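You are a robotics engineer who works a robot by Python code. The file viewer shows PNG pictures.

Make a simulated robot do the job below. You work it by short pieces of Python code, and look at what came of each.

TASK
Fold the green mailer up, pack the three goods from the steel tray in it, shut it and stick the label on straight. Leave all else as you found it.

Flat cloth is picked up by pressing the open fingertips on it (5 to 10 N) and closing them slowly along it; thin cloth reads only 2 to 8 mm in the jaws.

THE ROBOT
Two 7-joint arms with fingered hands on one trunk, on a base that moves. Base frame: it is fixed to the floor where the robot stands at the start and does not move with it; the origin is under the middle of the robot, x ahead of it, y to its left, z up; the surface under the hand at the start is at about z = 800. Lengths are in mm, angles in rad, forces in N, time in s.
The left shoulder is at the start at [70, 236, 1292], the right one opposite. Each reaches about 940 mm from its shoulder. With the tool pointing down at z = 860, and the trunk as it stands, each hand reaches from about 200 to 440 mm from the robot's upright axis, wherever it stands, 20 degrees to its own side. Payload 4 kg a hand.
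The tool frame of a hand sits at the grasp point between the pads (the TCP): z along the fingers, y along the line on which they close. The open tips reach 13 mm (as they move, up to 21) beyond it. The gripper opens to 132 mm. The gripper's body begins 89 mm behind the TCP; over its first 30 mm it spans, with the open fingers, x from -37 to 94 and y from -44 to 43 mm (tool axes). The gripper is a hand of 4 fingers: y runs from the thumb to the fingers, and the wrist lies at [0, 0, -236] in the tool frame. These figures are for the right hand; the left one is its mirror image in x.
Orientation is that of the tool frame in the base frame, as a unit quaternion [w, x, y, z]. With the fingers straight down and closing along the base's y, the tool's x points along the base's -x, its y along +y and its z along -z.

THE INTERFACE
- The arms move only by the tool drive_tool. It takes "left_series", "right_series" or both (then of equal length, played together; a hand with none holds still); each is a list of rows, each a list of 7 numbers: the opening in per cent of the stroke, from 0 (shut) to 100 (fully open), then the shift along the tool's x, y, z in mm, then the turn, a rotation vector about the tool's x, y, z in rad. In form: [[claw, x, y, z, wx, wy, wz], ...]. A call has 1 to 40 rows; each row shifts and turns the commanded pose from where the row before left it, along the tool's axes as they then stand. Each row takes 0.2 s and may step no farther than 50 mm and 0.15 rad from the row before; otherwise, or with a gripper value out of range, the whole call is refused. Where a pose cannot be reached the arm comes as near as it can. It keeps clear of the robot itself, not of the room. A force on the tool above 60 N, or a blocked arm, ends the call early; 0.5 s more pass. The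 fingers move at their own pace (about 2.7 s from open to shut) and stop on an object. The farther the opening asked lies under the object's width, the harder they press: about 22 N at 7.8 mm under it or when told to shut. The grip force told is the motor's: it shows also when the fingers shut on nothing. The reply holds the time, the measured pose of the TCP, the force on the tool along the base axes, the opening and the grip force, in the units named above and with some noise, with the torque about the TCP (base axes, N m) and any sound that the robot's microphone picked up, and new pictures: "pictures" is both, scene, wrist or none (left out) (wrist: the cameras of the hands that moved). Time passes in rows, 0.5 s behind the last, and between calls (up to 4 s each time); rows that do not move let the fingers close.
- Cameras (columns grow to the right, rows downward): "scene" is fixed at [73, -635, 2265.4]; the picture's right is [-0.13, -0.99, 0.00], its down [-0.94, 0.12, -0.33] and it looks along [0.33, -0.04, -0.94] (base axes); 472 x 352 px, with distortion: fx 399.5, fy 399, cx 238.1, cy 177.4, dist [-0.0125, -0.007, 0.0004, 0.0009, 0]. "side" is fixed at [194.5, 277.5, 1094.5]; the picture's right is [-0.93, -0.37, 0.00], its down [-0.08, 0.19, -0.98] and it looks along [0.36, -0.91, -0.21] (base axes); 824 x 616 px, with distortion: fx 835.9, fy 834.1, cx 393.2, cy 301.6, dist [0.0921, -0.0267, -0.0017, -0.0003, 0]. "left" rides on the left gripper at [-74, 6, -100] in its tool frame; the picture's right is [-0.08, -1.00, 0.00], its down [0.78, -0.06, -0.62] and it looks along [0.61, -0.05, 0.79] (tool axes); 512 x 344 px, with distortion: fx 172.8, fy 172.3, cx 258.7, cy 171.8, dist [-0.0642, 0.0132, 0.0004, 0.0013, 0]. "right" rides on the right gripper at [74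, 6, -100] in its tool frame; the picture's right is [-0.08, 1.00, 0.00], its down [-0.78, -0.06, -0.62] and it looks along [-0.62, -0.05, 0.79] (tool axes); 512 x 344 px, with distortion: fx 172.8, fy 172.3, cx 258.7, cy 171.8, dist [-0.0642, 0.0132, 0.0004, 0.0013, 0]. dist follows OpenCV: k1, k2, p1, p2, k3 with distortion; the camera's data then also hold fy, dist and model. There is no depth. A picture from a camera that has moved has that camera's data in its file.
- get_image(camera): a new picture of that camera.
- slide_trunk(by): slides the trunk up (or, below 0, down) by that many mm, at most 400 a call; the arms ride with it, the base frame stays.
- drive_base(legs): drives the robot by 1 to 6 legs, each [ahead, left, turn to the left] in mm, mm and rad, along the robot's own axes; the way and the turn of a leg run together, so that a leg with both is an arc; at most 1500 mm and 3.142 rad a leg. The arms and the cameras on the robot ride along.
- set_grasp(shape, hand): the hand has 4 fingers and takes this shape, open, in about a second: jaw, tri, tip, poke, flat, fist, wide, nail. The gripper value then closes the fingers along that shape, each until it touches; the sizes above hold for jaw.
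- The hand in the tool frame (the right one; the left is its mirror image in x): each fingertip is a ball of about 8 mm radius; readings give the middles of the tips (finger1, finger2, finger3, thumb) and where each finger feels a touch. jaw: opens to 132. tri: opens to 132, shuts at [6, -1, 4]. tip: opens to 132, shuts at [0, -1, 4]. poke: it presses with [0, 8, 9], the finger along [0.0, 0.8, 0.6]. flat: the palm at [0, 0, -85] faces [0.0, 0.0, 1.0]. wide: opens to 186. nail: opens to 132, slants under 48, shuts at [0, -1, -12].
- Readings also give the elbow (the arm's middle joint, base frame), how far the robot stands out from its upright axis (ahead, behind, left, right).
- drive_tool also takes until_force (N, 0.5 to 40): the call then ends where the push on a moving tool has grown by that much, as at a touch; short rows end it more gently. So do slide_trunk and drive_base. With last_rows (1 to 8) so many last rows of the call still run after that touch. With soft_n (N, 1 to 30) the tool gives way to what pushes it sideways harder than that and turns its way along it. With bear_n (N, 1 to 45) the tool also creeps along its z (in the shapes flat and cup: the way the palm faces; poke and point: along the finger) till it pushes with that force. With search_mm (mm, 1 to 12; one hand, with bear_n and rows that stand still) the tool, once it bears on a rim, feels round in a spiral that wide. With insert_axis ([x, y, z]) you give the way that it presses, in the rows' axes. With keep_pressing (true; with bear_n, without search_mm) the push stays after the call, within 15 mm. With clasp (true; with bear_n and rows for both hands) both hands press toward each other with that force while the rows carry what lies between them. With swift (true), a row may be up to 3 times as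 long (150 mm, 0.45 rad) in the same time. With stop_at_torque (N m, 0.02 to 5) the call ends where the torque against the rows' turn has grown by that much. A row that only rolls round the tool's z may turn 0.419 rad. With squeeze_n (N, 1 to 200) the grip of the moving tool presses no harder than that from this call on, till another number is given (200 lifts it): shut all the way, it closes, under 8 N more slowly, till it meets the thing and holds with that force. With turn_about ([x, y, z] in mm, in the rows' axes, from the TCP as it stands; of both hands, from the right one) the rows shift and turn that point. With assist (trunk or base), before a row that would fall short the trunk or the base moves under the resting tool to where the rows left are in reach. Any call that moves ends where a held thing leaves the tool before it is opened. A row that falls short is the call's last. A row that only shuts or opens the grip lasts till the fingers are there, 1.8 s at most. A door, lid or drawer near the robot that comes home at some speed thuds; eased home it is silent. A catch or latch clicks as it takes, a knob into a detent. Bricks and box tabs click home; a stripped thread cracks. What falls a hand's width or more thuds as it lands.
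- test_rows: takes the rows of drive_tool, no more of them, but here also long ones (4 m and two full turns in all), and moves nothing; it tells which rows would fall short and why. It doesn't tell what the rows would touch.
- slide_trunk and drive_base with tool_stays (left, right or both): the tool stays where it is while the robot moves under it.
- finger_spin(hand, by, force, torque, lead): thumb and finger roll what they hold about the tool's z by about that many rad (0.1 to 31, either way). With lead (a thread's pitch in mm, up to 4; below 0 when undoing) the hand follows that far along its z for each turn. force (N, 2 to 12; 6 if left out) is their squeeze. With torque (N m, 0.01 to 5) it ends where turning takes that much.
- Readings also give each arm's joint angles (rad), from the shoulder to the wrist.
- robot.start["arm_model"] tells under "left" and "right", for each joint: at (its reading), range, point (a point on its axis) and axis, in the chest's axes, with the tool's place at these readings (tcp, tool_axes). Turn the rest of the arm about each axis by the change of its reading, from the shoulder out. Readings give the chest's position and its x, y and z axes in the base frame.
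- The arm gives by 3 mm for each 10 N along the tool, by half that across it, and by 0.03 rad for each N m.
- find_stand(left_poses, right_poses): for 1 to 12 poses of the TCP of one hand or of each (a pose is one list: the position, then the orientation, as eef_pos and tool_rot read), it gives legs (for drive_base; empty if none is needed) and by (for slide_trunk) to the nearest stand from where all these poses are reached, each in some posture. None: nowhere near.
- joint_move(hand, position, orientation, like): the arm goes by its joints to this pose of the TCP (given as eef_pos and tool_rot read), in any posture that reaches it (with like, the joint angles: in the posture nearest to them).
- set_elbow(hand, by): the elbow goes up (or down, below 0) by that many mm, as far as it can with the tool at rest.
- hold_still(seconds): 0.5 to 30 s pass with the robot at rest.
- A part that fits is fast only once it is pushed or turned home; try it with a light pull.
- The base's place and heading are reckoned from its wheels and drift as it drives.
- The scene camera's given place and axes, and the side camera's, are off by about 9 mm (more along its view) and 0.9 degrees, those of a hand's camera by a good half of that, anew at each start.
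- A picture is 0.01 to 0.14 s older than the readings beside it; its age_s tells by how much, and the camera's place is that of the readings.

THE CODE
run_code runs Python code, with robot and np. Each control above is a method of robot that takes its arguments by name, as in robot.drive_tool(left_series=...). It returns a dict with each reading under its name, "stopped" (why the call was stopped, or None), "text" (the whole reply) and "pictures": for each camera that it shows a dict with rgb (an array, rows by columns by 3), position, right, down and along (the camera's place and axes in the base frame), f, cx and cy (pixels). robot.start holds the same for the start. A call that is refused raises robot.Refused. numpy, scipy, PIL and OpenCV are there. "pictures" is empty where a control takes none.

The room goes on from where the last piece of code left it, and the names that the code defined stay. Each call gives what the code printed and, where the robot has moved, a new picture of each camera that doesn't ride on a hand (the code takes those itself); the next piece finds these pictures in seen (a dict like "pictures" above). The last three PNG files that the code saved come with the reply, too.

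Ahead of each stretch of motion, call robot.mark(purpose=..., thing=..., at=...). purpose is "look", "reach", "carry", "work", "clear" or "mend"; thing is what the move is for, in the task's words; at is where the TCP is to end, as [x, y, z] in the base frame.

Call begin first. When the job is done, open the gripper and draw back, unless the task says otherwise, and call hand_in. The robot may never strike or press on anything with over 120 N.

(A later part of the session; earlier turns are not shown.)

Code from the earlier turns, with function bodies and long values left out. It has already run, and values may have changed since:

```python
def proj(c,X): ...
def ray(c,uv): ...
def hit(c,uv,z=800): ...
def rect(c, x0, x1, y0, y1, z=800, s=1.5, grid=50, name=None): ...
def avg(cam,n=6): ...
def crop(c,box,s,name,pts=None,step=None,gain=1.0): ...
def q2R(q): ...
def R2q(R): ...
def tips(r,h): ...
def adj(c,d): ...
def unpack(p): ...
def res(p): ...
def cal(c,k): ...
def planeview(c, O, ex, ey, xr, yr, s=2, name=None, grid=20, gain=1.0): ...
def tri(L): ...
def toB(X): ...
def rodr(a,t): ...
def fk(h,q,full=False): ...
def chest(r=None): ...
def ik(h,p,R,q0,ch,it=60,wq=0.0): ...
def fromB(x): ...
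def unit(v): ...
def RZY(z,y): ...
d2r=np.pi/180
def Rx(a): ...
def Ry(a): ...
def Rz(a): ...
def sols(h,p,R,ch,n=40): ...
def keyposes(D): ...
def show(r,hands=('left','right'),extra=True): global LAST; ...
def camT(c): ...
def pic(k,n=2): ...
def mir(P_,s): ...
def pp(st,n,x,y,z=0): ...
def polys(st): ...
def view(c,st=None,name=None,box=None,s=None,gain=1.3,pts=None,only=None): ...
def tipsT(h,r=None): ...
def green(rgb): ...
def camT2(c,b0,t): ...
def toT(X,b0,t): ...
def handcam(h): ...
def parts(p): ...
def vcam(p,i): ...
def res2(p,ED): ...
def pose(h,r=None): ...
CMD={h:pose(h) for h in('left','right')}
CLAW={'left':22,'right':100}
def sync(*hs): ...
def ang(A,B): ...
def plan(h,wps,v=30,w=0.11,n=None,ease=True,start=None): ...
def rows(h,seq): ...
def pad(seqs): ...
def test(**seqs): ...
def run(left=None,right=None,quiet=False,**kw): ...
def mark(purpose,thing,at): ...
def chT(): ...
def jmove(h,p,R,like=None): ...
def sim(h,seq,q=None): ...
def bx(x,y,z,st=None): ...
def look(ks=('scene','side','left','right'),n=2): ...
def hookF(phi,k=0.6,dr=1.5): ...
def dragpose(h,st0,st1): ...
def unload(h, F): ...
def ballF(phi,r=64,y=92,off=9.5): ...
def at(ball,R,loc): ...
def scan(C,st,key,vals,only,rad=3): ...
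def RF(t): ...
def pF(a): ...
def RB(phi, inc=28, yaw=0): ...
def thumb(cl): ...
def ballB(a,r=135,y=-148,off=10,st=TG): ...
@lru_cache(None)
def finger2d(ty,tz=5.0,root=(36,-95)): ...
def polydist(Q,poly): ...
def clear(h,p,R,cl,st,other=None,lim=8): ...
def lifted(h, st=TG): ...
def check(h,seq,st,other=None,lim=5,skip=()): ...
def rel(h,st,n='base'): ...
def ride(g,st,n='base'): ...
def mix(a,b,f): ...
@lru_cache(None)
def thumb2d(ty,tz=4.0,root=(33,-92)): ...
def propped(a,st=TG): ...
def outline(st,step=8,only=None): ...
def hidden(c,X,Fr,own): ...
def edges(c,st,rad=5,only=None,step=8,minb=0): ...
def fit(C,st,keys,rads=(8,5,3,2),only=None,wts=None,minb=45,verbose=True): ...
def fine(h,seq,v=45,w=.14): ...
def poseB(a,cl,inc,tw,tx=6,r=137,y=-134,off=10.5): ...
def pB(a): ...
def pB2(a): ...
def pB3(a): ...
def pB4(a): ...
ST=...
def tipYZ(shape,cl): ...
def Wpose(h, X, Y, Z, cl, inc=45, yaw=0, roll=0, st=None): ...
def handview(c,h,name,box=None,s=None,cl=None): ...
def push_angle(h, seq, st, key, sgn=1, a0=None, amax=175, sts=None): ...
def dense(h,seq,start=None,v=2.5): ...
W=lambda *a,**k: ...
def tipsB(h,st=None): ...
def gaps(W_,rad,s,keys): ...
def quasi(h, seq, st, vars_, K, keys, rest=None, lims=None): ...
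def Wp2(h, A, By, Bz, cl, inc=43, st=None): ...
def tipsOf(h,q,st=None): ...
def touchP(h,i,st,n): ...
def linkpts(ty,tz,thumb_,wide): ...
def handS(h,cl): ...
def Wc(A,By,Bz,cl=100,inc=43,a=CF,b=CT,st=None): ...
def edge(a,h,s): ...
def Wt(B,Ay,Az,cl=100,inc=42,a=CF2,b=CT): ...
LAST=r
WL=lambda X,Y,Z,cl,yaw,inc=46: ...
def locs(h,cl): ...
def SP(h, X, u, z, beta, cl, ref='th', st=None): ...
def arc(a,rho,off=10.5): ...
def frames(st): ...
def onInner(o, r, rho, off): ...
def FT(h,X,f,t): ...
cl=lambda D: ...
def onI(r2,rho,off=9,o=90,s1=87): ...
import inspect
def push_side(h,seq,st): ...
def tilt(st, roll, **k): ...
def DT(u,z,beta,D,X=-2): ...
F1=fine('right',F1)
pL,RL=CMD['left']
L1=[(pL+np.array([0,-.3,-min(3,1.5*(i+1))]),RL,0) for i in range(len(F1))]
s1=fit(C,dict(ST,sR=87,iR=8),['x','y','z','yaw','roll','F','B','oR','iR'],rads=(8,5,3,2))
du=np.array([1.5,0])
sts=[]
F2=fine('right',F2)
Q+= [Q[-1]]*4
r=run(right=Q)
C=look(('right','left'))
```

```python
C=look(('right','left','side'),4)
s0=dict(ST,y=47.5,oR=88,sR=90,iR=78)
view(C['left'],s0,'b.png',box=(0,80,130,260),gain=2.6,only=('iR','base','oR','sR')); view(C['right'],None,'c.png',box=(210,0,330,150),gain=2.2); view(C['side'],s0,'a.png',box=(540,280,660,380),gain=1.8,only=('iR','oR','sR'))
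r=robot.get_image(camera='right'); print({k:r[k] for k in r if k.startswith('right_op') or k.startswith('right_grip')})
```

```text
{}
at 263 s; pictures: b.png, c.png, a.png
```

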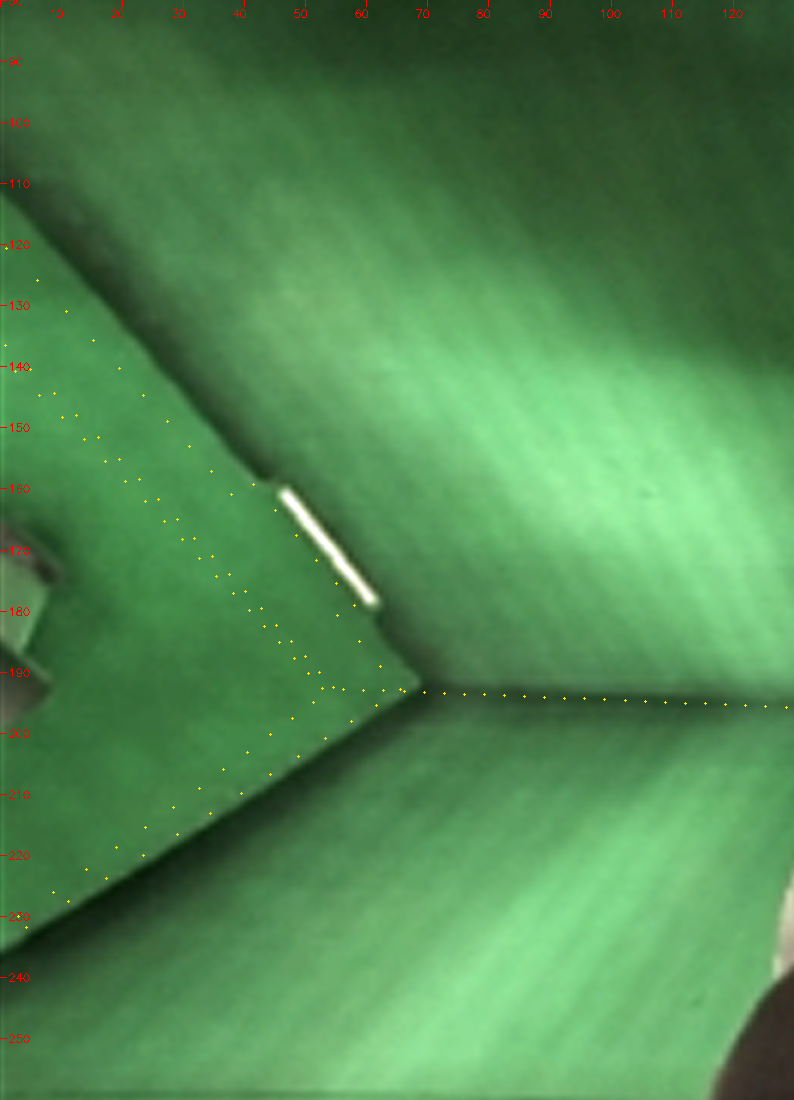

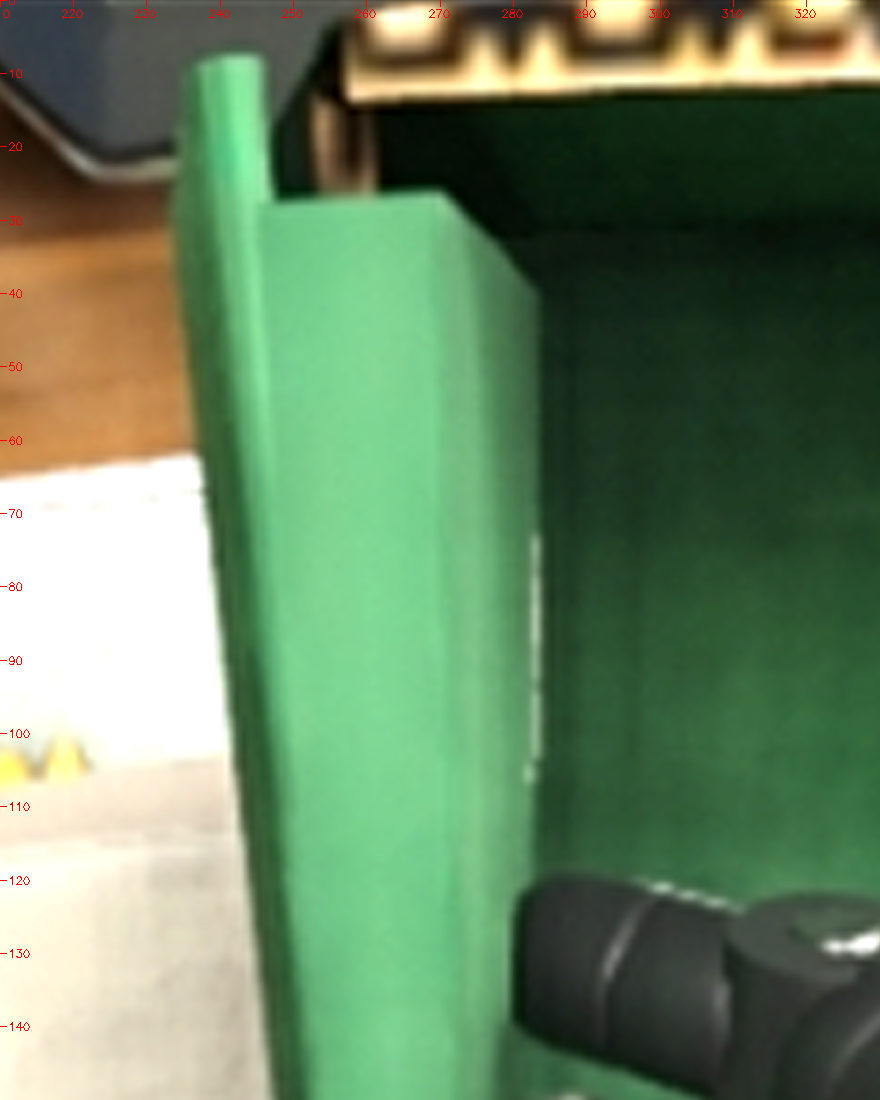

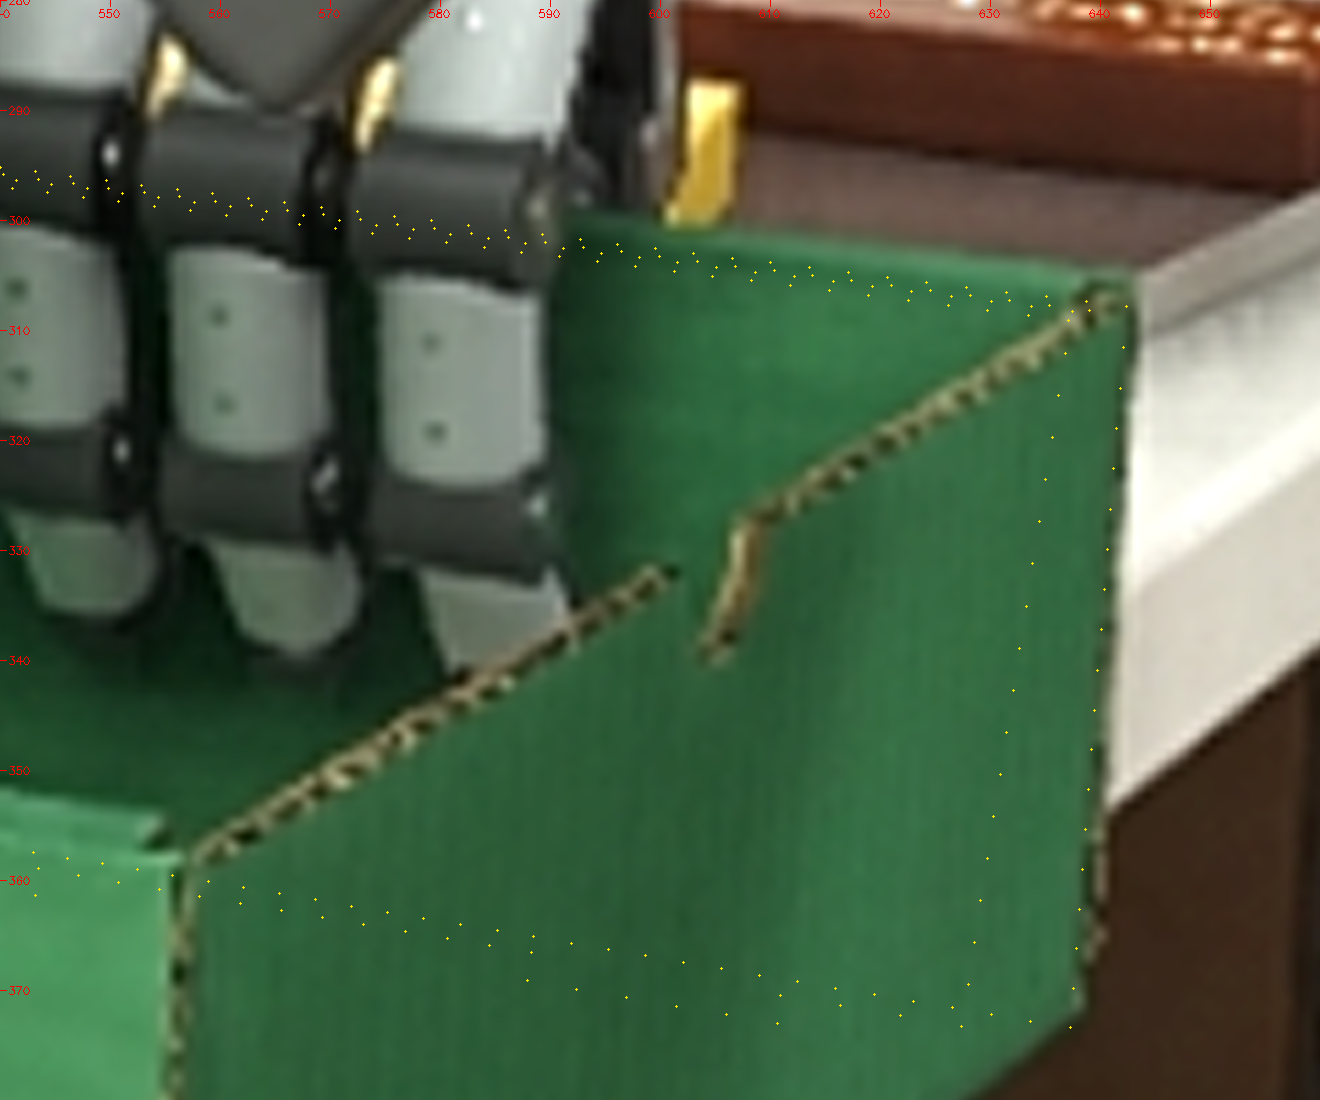

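```python
def rock(h,p,R,deg,dz=0,du=0):
    # turn about the middle of the pinch; deg>0 lifts the fingers against the thumb
    c=p+R@np.array([0,0,4.5]); R2=R@Rx(deg)
    if (R2@np.array([0,1,0]))[2]*np.sign(deg)<(R@np.array([0,1,0]))[2]*np.sign(deg): R2=R@Rx(-deg)
    return (c-R2@np.array([0,0,4.5])+np.array([0,(1 if h=='left' else -1)*du,dz]),R2,0)
p,R=CMD['right']
Q=[rock('right',p,R,d,dz,-.3) for d,dz in((3,.4),(6,.8),(8,1),(9,1))]; Q+=[Q[-1]]*3
print(Q[-1][1].round(2))
mark('work','right inner wall of the green mailer',Q[-1][0])
r=run(right=Q); print(tipsB('right')); show(r,('left',),False)
C=look(('right','left'))
view(C['right'],None,'c.png',gain=2.2); view(C['left'],None,'b.png',gain=2.2)
```

```text
[[-1.    0.02  0.01]
 [ 0.02  0.96  0.28]
 [ 0.    0.28 -0.96]]
t 265.0 stopped: None
right B [-157.8  -74.6   41.5] z [ 0.    0.27 -0.96] y [0.02 0.96 0.27] F [-0.1 -0.9 -0.3] open 16.1 grip 21.8 q [1.138, 0.691, -1.728, 1.895, -0.981, -0.335, 1.084]
  > left_touch: [[-23.6, 5.6, 4.3], [-0.7, 4.9, 4.1], [23.0, 5.3, 4.2], [0.5, -5.0, 2.7]]
  > right_touch: [[22.1, 6.0, 0.4], [0.4, 6.5, 0.9], [-23.7, 6.1, 2.8], [0.5, -4.8, 3.0]]
   err right [-0.4 -1.4 -1.1] 0.004
[[ -26.8 -109.2   42.1]
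 [  -3.5 -108.9   42. ]
 [  19.8 -109.7   41.5]
 [  -3.7 -131.5   37.2]]
t 265.0 stopped: None
left B [-151.1  167.6   33.1] z [-0.    0.03 -1.  ] y [-0.02 -1.   -0.03] F [0.  1.4 7.6] open 10.8 grip 21.9 q [1.25, 0.576, -1.843, 1.824, -1.227, -0.384, 1.194]
at 265 s; pictures: scene, side, c.png, b.png
```

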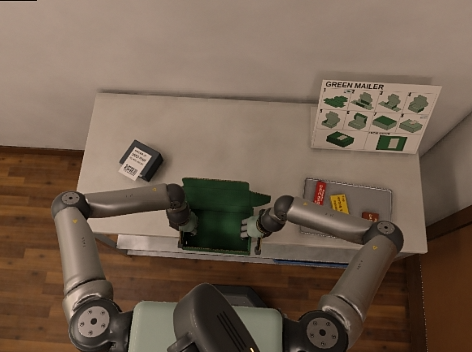

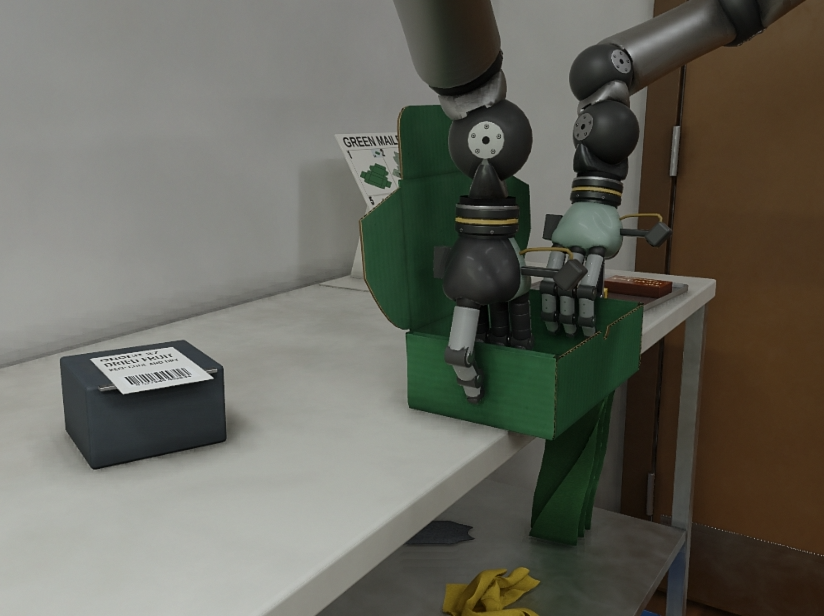

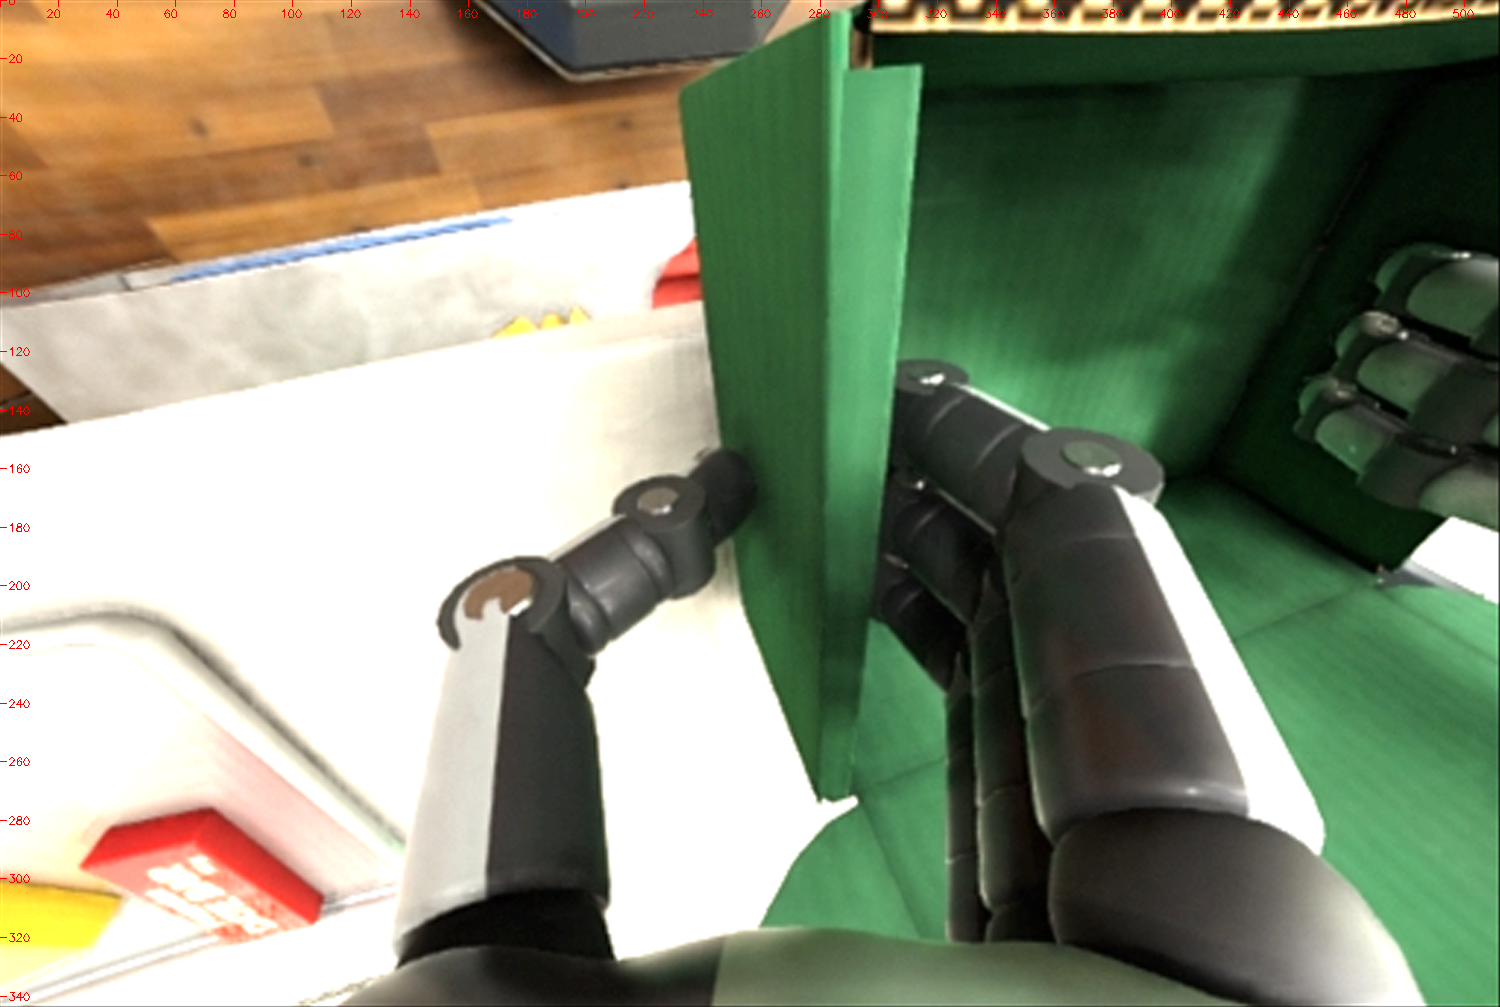

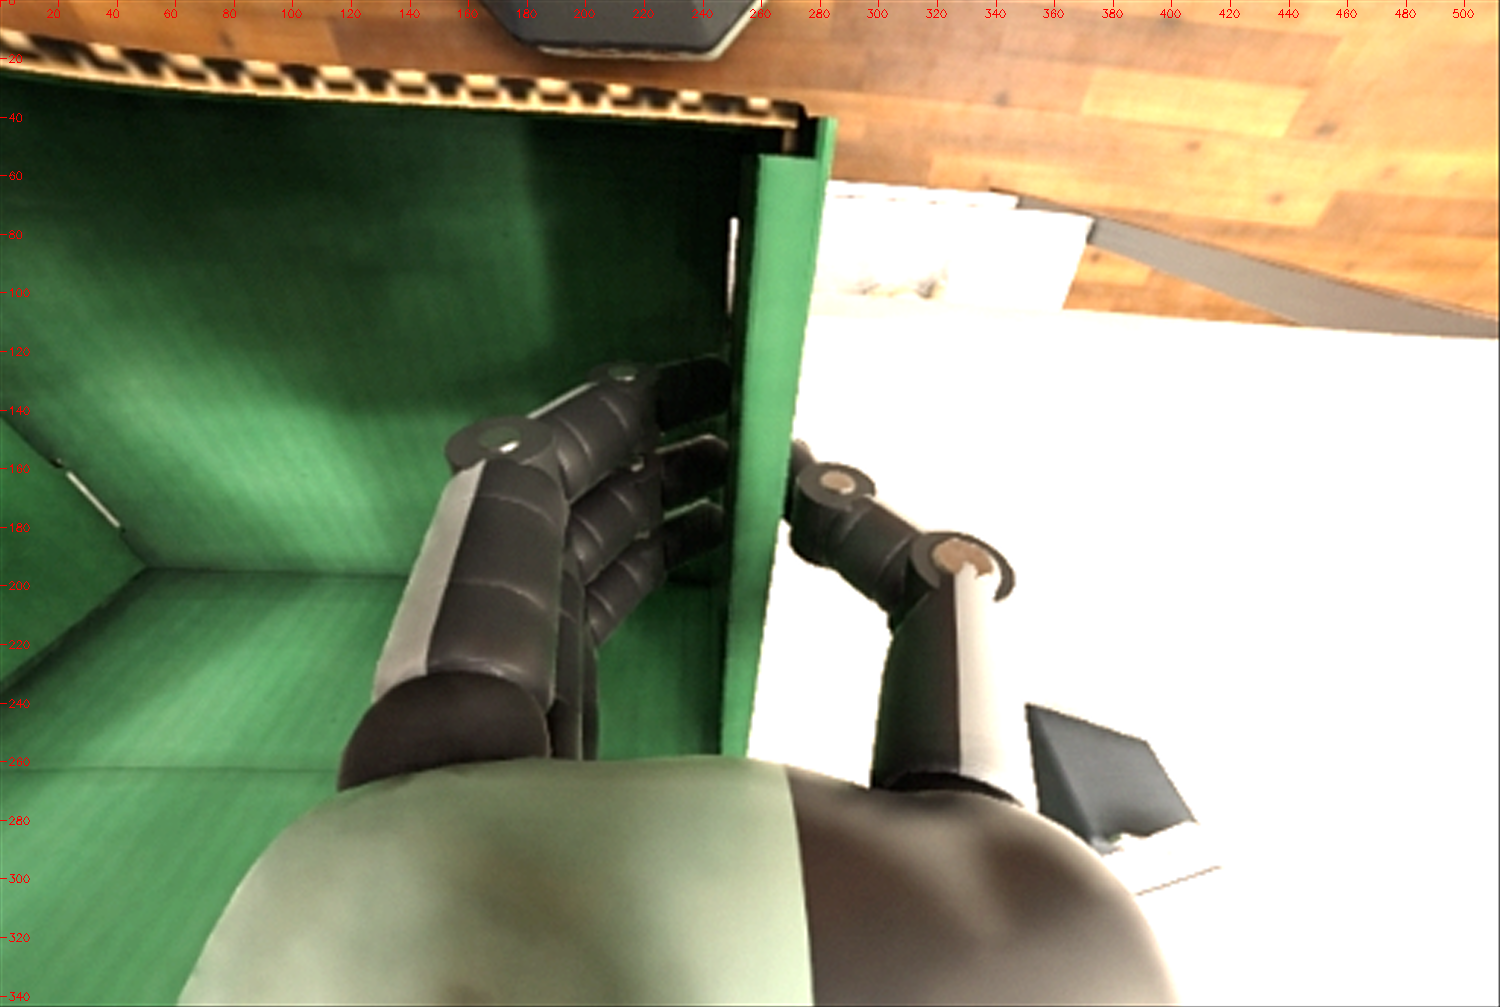

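```python
p,R=CMD['right']
Q=[rock('right',p,R,-15*k,-10*k,.5*k) for k in np.linspace(0,1,9)[1:]]; Q+=[Q[-1]]*2
mark('work','tabs of the right inner wall',Q[-1][0])
r=run(right=Q); print(tipsB('right')); show(r,('left',),False)
C=look(('right','left'))
view(C['right'],None,'c.png',gain=2.2); view(C['left'],None,'b.png',gain=2.2)
```

```text
t 267.1 stopped: None
right B [-157.8  -73.5   36.7] z [ 0.    0.02 -1.  ] y [0.02 1.   0.02] F [-0.3 -4.5  9.9] open 12.3 grip 22.3 q [1.197, 0.459, -1.77, 1.792, -1.26, -0.405, 1.332]
  > left_touch: [[-22.8, 4.4, 3.9], [-0.1, 4.2, 4.2], [23.7, 5.3, 3.5], [0.1, -4.4, 1.8]]
  > right_touch: [[23.3, 4.0, 2.8], [0.4, 4.4, 2.3], [-22.7, 4.0, 3.6], [0.1, -5.0, 2.2]]
  > heard: click, click
   err right [-0.5 -0.9  4. ] 0.004
[[ -26.6 -110.5   34.2]
 [  -3.4 -110.3   33.7]
 [  18.9 -109.9   33.5]
 [  -3.2 -131.8   34.5]]
t 267.1 stopped: None
left B [-151.2  167.3   33. ] z [ 0.    0.03 -1.  ] y [-0.02 -1.   -0.03] F [0.8 0.3 7.4] open 10.8 grip 21.8 q [1.25, 0.574, -1.843, 1.822, -1.227, -0.384, 1.194]
at 267 s; pictures: scene, side, c.png, b.png
```

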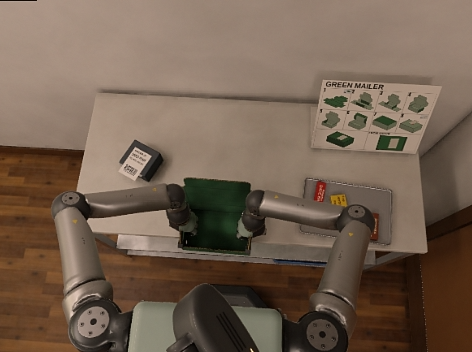

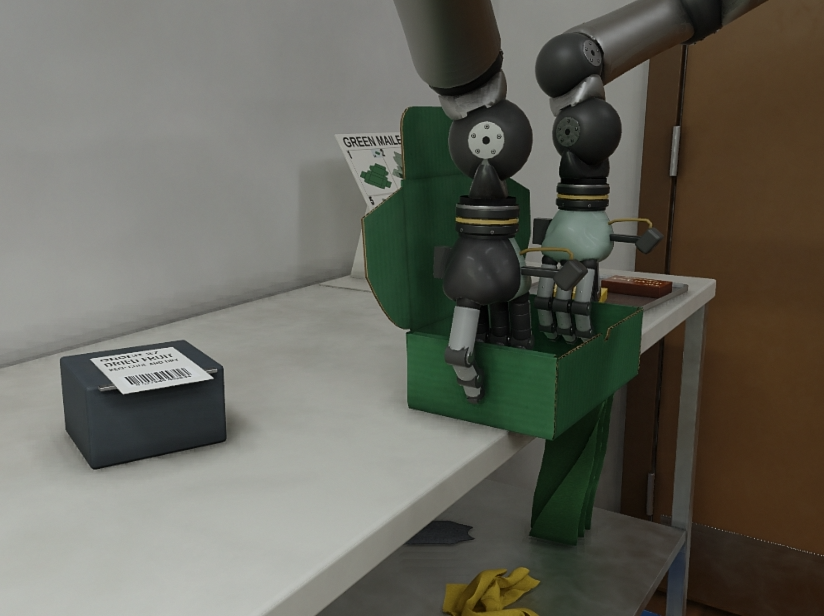

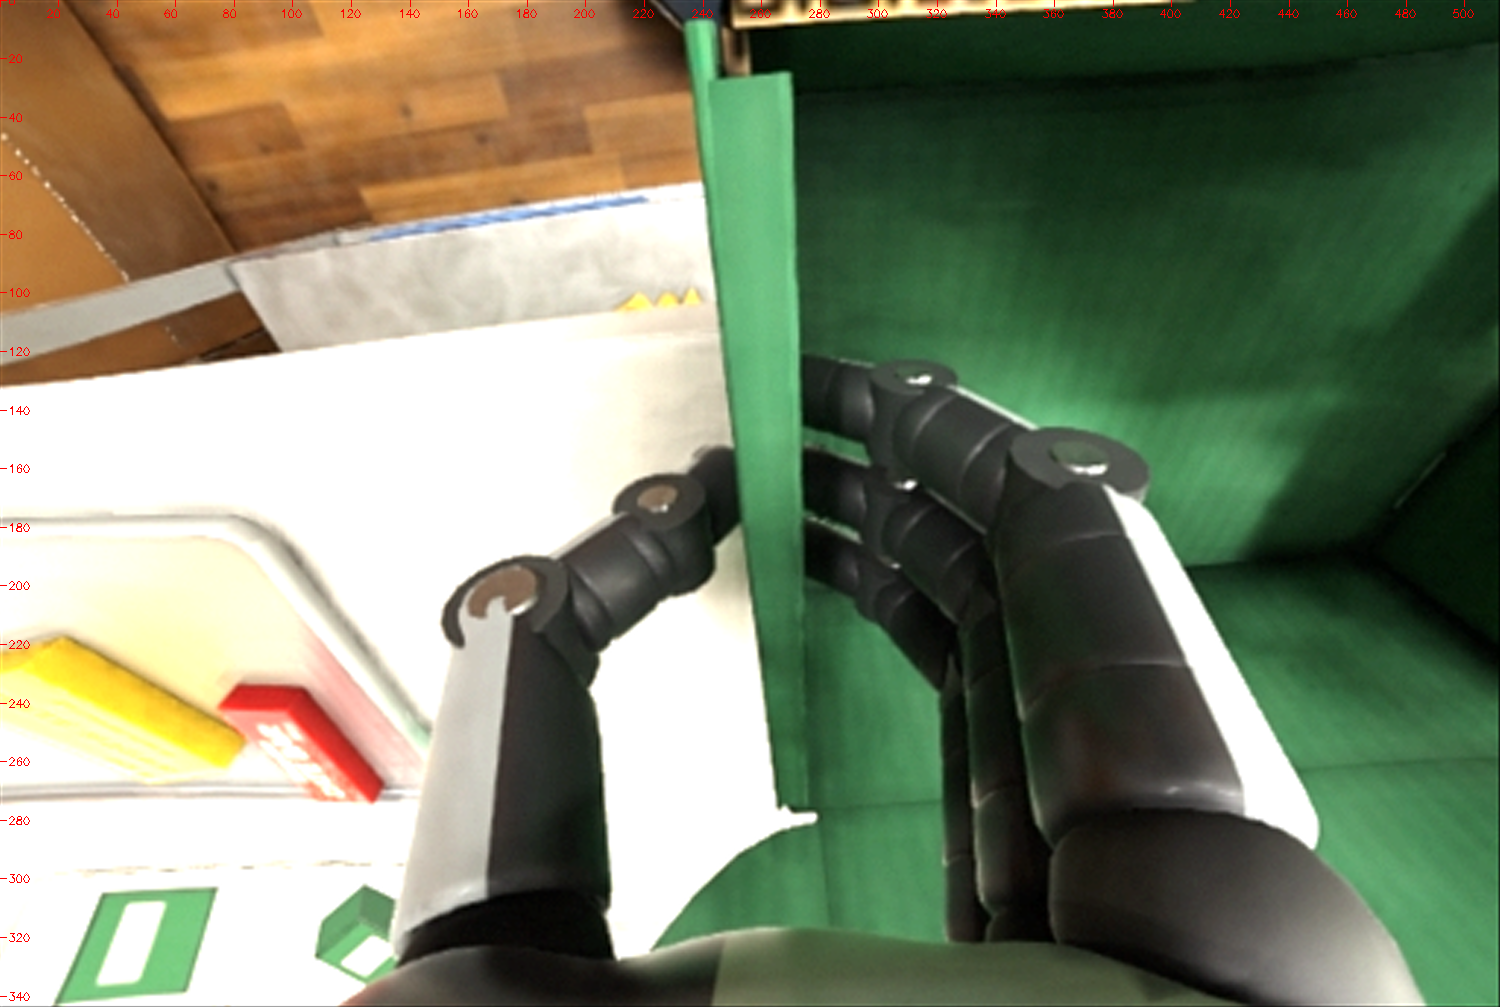

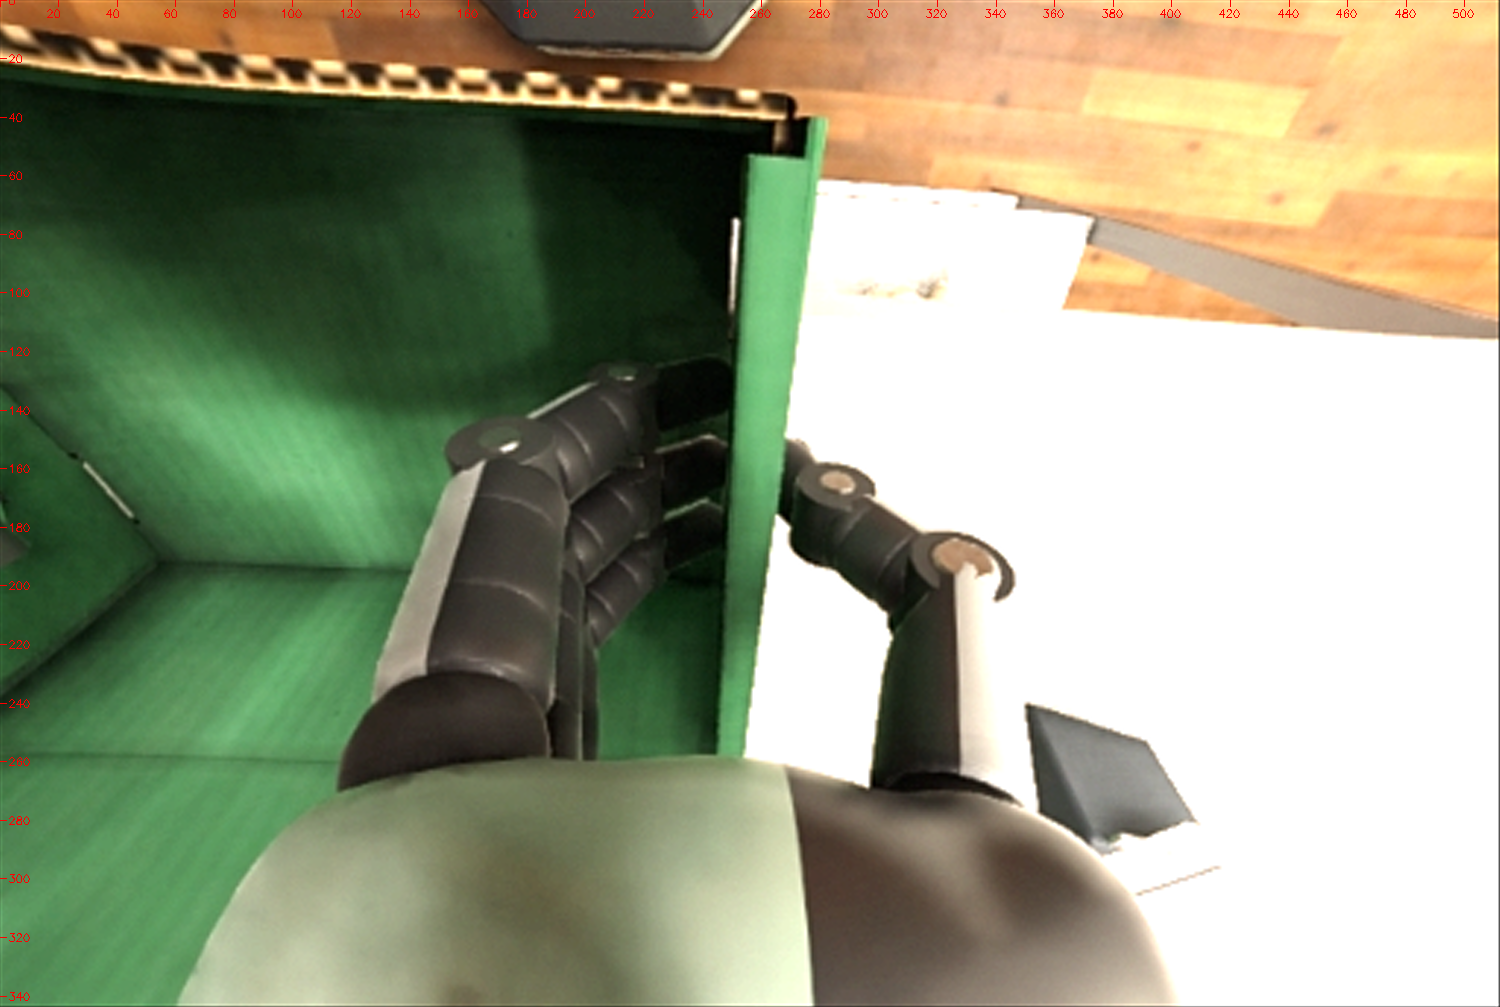

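```python
ST.update(x=-152,y=48,yaw=-1.3,F=89,B=86,oR=90,sR=90,iR=90,rR=0,eFR=90,eBR=90,oL=90,sL=90,iL=90,rL=0,lid=0)
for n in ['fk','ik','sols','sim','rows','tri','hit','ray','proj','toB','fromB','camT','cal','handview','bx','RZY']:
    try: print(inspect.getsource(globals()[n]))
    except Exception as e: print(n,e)
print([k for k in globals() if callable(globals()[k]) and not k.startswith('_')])
print(LAST['text'])
```

```text
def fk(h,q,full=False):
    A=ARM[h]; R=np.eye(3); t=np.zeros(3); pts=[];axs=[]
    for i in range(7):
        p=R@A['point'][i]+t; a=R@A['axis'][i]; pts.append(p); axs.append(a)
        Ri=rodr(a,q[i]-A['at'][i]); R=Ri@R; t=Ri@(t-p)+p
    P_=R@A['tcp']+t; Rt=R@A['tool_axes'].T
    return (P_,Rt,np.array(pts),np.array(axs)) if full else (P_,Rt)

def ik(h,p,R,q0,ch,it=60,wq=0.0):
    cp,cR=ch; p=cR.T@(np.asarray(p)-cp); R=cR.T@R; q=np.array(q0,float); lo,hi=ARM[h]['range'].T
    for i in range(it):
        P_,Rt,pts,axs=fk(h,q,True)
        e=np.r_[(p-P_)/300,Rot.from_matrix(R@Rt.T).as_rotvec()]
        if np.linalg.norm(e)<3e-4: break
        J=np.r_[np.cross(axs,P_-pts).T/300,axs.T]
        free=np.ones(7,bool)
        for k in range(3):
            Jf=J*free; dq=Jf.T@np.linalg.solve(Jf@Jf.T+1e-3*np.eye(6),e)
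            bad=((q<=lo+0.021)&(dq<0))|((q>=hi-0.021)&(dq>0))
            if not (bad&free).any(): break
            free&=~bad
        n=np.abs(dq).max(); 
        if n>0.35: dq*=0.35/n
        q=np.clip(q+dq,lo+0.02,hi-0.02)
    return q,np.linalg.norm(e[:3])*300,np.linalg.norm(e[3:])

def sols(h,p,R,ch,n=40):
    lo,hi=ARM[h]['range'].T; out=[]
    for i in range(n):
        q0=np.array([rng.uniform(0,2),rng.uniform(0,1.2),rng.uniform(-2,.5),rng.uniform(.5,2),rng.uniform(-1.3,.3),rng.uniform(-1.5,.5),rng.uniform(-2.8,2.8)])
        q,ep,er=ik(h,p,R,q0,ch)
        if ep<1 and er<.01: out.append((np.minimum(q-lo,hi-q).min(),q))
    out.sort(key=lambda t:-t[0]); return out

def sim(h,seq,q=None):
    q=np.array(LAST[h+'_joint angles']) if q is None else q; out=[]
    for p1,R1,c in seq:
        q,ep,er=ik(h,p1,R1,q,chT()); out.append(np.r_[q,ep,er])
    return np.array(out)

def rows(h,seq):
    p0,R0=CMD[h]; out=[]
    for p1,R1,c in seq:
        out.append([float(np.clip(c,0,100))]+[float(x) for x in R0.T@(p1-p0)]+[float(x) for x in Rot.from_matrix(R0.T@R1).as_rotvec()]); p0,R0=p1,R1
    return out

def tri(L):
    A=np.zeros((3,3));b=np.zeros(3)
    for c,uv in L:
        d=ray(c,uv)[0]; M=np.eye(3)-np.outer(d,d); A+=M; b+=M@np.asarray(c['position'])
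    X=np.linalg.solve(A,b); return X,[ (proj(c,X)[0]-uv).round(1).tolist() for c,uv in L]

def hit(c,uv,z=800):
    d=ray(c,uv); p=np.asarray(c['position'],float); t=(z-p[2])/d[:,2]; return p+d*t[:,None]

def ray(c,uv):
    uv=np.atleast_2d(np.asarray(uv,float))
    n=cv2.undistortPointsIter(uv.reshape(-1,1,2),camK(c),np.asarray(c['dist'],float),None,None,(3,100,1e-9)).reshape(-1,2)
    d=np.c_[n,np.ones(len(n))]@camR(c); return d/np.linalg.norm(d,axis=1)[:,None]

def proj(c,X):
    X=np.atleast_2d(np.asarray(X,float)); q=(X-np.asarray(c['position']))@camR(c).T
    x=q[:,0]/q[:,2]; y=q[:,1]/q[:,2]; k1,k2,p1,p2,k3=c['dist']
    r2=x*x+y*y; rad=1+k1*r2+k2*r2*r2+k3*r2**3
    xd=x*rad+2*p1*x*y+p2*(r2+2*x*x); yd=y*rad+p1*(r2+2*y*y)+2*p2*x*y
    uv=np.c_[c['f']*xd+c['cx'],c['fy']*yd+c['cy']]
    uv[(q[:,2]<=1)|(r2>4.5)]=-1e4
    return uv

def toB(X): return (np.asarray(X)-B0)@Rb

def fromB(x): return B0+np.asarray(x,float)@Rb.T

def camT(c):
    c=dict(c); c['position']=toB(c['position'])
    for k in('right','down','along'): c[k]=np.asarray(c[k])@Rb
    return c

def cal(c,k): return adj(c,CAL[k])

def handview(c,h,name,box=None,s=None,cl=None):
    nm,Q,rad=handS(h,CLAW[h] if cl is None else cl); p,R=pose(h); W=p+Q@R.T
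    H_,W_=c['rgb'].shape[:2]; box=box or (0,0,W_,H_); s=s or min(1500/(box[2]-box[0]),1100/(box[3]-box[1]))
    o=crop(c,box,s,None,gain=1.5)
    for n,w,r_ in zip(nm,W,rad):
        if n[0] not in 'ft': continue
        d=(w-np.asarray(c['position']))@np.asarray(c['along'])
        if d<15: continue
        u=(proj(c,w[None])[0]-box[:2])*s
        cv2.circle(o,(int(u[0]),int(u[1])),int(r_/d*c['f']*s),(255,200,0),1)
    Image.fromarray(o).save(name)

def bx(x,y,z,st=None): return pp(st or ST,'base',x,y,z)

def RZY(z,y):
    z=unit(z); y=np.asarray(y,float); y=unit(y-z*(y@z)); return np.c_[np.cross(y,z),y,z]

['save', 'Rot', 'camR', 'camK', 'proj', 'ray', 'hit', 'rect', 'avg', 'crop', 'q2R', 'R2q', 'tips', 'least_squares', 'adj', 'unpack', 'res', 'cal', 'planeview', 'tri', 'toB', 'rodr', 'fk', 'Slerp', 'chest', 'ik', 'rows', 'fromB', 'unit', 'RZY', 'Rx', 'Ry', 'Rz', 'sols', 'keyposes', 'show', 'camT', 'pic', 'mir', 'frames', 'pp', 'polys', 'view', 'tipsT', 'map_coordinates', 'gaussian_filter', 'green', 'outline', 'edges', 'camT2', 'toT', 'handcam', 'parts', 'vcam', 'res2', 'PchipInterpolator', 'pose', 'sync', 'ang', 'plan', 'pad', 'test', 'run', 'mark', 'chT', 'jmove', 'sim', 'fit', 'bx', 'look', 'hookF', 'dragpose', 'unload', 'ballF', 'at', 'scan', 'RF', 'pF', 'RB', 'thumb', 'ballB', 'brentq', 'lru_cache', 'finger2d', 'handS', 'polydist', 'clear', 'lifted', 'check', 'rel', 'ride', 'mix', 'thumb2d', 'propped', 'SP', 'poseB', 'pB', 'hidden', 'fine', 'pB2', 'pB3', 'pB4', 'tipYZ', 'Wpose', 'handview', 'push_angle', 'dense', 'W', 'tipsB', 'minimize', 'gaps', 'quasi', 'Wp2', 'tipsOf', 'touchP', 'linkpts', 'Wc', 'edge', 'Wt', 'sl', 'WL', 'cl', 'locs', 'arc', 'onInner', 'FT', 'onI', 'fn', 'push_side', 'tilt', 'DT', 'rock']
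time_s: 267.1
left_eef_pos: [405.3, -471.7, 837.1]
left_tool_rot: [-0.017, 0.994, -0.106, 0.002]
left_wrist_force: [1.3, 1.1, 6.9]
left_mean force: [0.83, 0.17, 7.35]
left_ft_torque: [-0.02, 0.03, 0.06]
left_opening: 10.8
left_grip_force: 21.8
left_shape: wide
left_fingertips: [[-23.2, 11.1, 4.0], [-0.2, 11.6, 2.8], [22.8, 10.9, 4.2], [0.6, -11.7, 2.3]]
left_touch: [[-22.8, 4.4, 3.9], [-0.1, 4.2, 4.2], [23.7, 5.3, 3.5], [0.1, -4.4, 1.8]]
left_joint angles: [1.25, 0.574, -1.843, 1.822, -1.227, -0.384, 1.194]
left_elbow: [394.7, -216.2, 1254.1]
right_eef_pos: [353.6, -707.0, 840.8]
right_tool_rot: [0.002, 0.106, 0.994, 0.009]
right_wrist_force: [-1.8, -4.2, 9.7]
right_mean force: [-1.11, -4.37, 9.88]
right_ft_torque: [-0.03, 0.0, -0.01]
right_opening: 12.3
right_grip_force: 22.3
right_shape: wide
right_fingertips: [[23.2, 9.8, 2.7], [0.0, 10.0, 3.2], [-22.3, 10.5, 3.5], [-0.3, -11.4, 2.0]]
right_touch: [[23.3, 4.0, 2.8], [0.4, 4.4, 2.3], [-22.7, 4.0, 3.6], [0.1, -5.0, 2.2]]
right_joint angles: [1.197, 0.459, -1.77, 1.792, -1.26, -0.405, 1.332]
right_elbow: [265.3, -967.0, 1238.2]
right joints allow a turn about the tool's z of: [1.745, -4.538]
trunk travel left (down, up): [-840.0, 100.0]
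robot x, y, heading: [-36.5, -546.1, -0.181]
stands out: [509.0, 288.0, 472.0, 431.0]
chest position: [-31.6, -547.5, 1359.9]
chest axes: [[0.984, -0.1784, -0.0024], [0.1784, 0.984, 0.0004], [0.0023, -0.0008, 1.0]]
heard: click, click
at 267 s; pictures: none, as the robot has not moved
```

```python
def flapP(h,st,alpha,phi,tilt_=45,s=110,d=46,cl=0,inside='f'):
    # pinch on a dust flap; the hand comes from the flap's front corner
    k='dL' if h=='left' else 'dR'; sg=1 if h=='left' else -1
    S_=dict(st,lid=phi+90-st['B']); S_[k]=alpha; Rn,t=frames(S_)[k]; a=tilt_*d2r
    z=Rn@np.array([-np.cos(a),-sg*np.sin(a),0]); y=Rn@np.array([0,0,1. if inside=='f' else -1.]); R=RZY(z,y)
    return (Rn@np.array([156+s,sg*(110.5+d),-1])+t-R@np.array([0,-1,4.]),R,cl)
cp0,cR0=chT()
def marg(h,p,R,dx=0,dz=0,n=12):
    o=sols(h,p,R,(cp0+np.array([dx,0,dz]),cR0),n)
    return round(o[0][0],2) if o else None
def keyp(xb):
    st=dict(ST,x=xb,yaw=0); K=[]
    for nm,p in(('red',(16,-325,15)),('yel',(-32,-405,15)),('brown',(-97,-520,15)),('inbox',(xb,88,15))): K.append((nm,'right',np.array(p,float),RZY([0,0,-1],[0,1,0])))
    for hh in('left','right'):
        for al,ph in((0,0),(45,0),(90,0),(90,25),(90,50)): K.append((f'{hh[0]}flap{al}/{ph}',hh)+flapP(hh,st,al,ph)[:2])
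    K.append(('tuck0','right',np.array([xb-55,48,225.]),RZY([0,0,-1],[-1,0,0])))
    K.append(('tuck1','right',np.array([xb-50,48,112.]),RZY([.58,0,-.81],[-1,0,0])))
    for inc in(10,30):
        c_,s_=np.cos(inc*d2r),np.sin(inc*d2r)
        K.append((f'label{inc}','left',np.array([50,410,88.]),RZY([.89*c_,-.45*c_,-s_],[0,0,1]))); K.append((f'lab_on{inc}','left',np.array([xb-46,30,100.]),RZY([c_,0,-s_],[0,0,1])))
    return K
for xb,dx,dz in((-95,0,0),(-80,70,0),(-80,70,60),(-30,70,0)):
    print(xb,dx,dz,{k[0]:marg(k[1],k[2],k[3],dx,dz) for k in keyp(xb)})
```

```text
-95 0 0 {'red': np.float64(0.34), 'yel': np.float64(0.42), 'brown': np.float64(0.5), 'inbox': np.float64(0.29), 'lflap0/0': np.float64(0.65), 'lflap45/0': np.float64(0.43), 'lflap90/0': np.float64(0.25), 'lflap90/25': np.float64(0.33), 'lflap90/50': np.float64(0.68), 'rflap0/0': np.float64(0.76), 'rflap45/0': np.float64(0.39), 'rflap90/0': np.float64(0.32), 'rflap90/25': np.float64(0.36), 'rflap90/50': np.float64(0.57), 'tuck0': np.float64(0.37), 'tuck1': np.float64(0.33), 'label10': np.float64(1.21), 'lab_on10': np.float64(0.48), 'label30': np.float64(1.05), 'lab_on30': np.float64(0.36)}
-80 70 0 {'red': np.float64(0.32), 'yel': np.float64(0.32), 'brown': np.float64(0.53), 'inbox': np.float64(0.33), 'lflap0/0': np.float64(0.43), 'lflap45/0': np.float64(0.25), 'lflap90/0': np.float64(0.13), 'lflap90/25': np.float64(0.25), 'lflap90/50': np.float64(0.59), 'rflap0/0': np.float64(0.64), 'rflap45/0': np.float64(0.23), 'rflap90/0': np.float64(0.21), 'rflap90/25': np.float64(0.33), 'rflap90/50': np.float64(0.56), 'tuck0': np.float64(0.19), 'tuck1': np.float64(0.24), 'label10': np.float64(0.94), 'lab_on10': np.float64(0.39), 'label30': np.float64(0.89), 'lab_on30': np.float64(0.12)}
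-80 70 60 {'red': np.float64(0.51), 'yel': np.float64(0.52), 'brown': np.float64(0.64), 'inbox': np.float64(0.31), 'lflap0/0': np.float64(0.68), 'lflap45/0': np.float64(0.4), 'lflap90/0': np.float64(0.27), 'lflap90/25': np.float64(0.4), 'lflap90/50': np.float64(0.58), 'rflap0/0': np.float64(0.43), 'rflap45/0': np.float64(0.36), 'rflap90/0': np.float64(0.33), 'rflap90/25': np.float64(0.53), 'rflap90/50': np.float64(0.32), 'tuck0': np.float64(0.05), 'tuck1': np.float64(0.37), 'label10': np.float64(1.14), 'lab_on10': np.float64(0.41), 'label30': np.float64(1.06), 'lab_on30': np.float64(0.47)}
-30 70 0 {'red': np.float64(0.51), 'yel': np.float64(0.48), 'brown': np.float64(0.53), 'inbox': np.float64(0.15), 'lflap0/0': np.float64(0.7), 'lflap45/0': np.float64(0.4), 'lflap90/0': np.float64(0.25), 'lflap90/25': np.float64(0.31), 'lflap90/50': np.float64(0.46), 'rflap0/0': np.float64(0.78), 'rflap45/0': np.float64(0.38), 'rflap90/0': np.float64(0.32), 'rflap90/25': np.float64(0.41), 'rflap90/50': np.float64(0.47), 'tuck0': np.float64(0.35), 'tuck1': np.float64(0.32), 'label10': np.float64(1.05), 'lab_on10': np.float64(0.5), 'label30': np.float64(0.88), 'lab_on30': np.float64(0.27)}
at 267 s; pictures: none, as the robot has not moved
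```

```python
G={}
for hh in('left','right'):
    p,R=pose(hh); R_,t_=frames(ST)['base']; G[hh]=(R_.T@(p-t_),R_.T@CMD[hh][1]); print(hh,G[hh][0].round(1))
sN=dict(ST,x=-80,y=22,yaw=0)
ks=[(0,0.5),(0.03,3.5),(.13,5),(.3,5),(.5,5),(.7,5),(.87,5),(.97,3.5),(1,1.5),(1,-.5)]
SS={hh:[ride(G[hh],dict(ST,z=z,**{n:ST[n]+(sN[n]-ST[n])*k for n in('x','y','yaw')}))+(0,) for k,z in ks] for hh in G}
if test(**SS):
    mark('carry','green mailer',SS['right'][-1][0])
    r=run(**SS); ST.update(sN)
    C=look(('side','scene','left','right'))
    s1=fit({k:C[k] for k in('side','scene')},ST,['x','y','yaw','F','B','lid'])
    view(C['side'],s1,'a.png',box=(300,80,760,460),gain=1.3); view(C['scene'],None,'b.png',box=(280,160,420,260),gain=1.3)
```

```text
left [ -1.9 119.3  33. ]
right [  -3.  -121.6   36.7]
10 rows: every row is in reach
t 269.4 stopped: None
left B [-81.2 140.6  34. ] z [-0.    0.03 -1.  ] y [-0.   -1.   -0.03] F [-1.6  2.1  4.9] open 10.7 grip 22.3 q [1.269, 0.438, -1.801, 1.548, -1.23, -0.279, 1.089]
right B [-82.7 -99.5  37.1] z [ 0.    0.02 -1.  ] y [-0.    1.    0.02] F [-0.5 -3.4  2.8] open 11.3 grip 22.1 q [1.248, 0.468, -1.763, 1.58, -1.21, -0.284, 1.091]
  > left_touch: [[-22.7, 4.9, 4.7], [-0.2, 5.7, 4.1], [22.6, 4.5, 3.8], [-0.2, -4.3, 1.8]]
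  > right_touch: [[23.0, 5.2, 2.5], [0.1, 4.4, 3.4], [-23.0, 5.5, 2.7], [1.1, -5.7, 1.5]]
   err left [ 0.7 -0.7  1.5] 0.003
   err right [0.4 0.1 0.9] 0.003
{'x': -79.0, 'y': 20.8, 'yaw': -0.4, 'F': 88.3, 'B': 86.4, 'lid': -0.5} {'side': 332, 'scene': 62} med 0.23
at 269 s; pictures: scene, side, a.png, b.png
```

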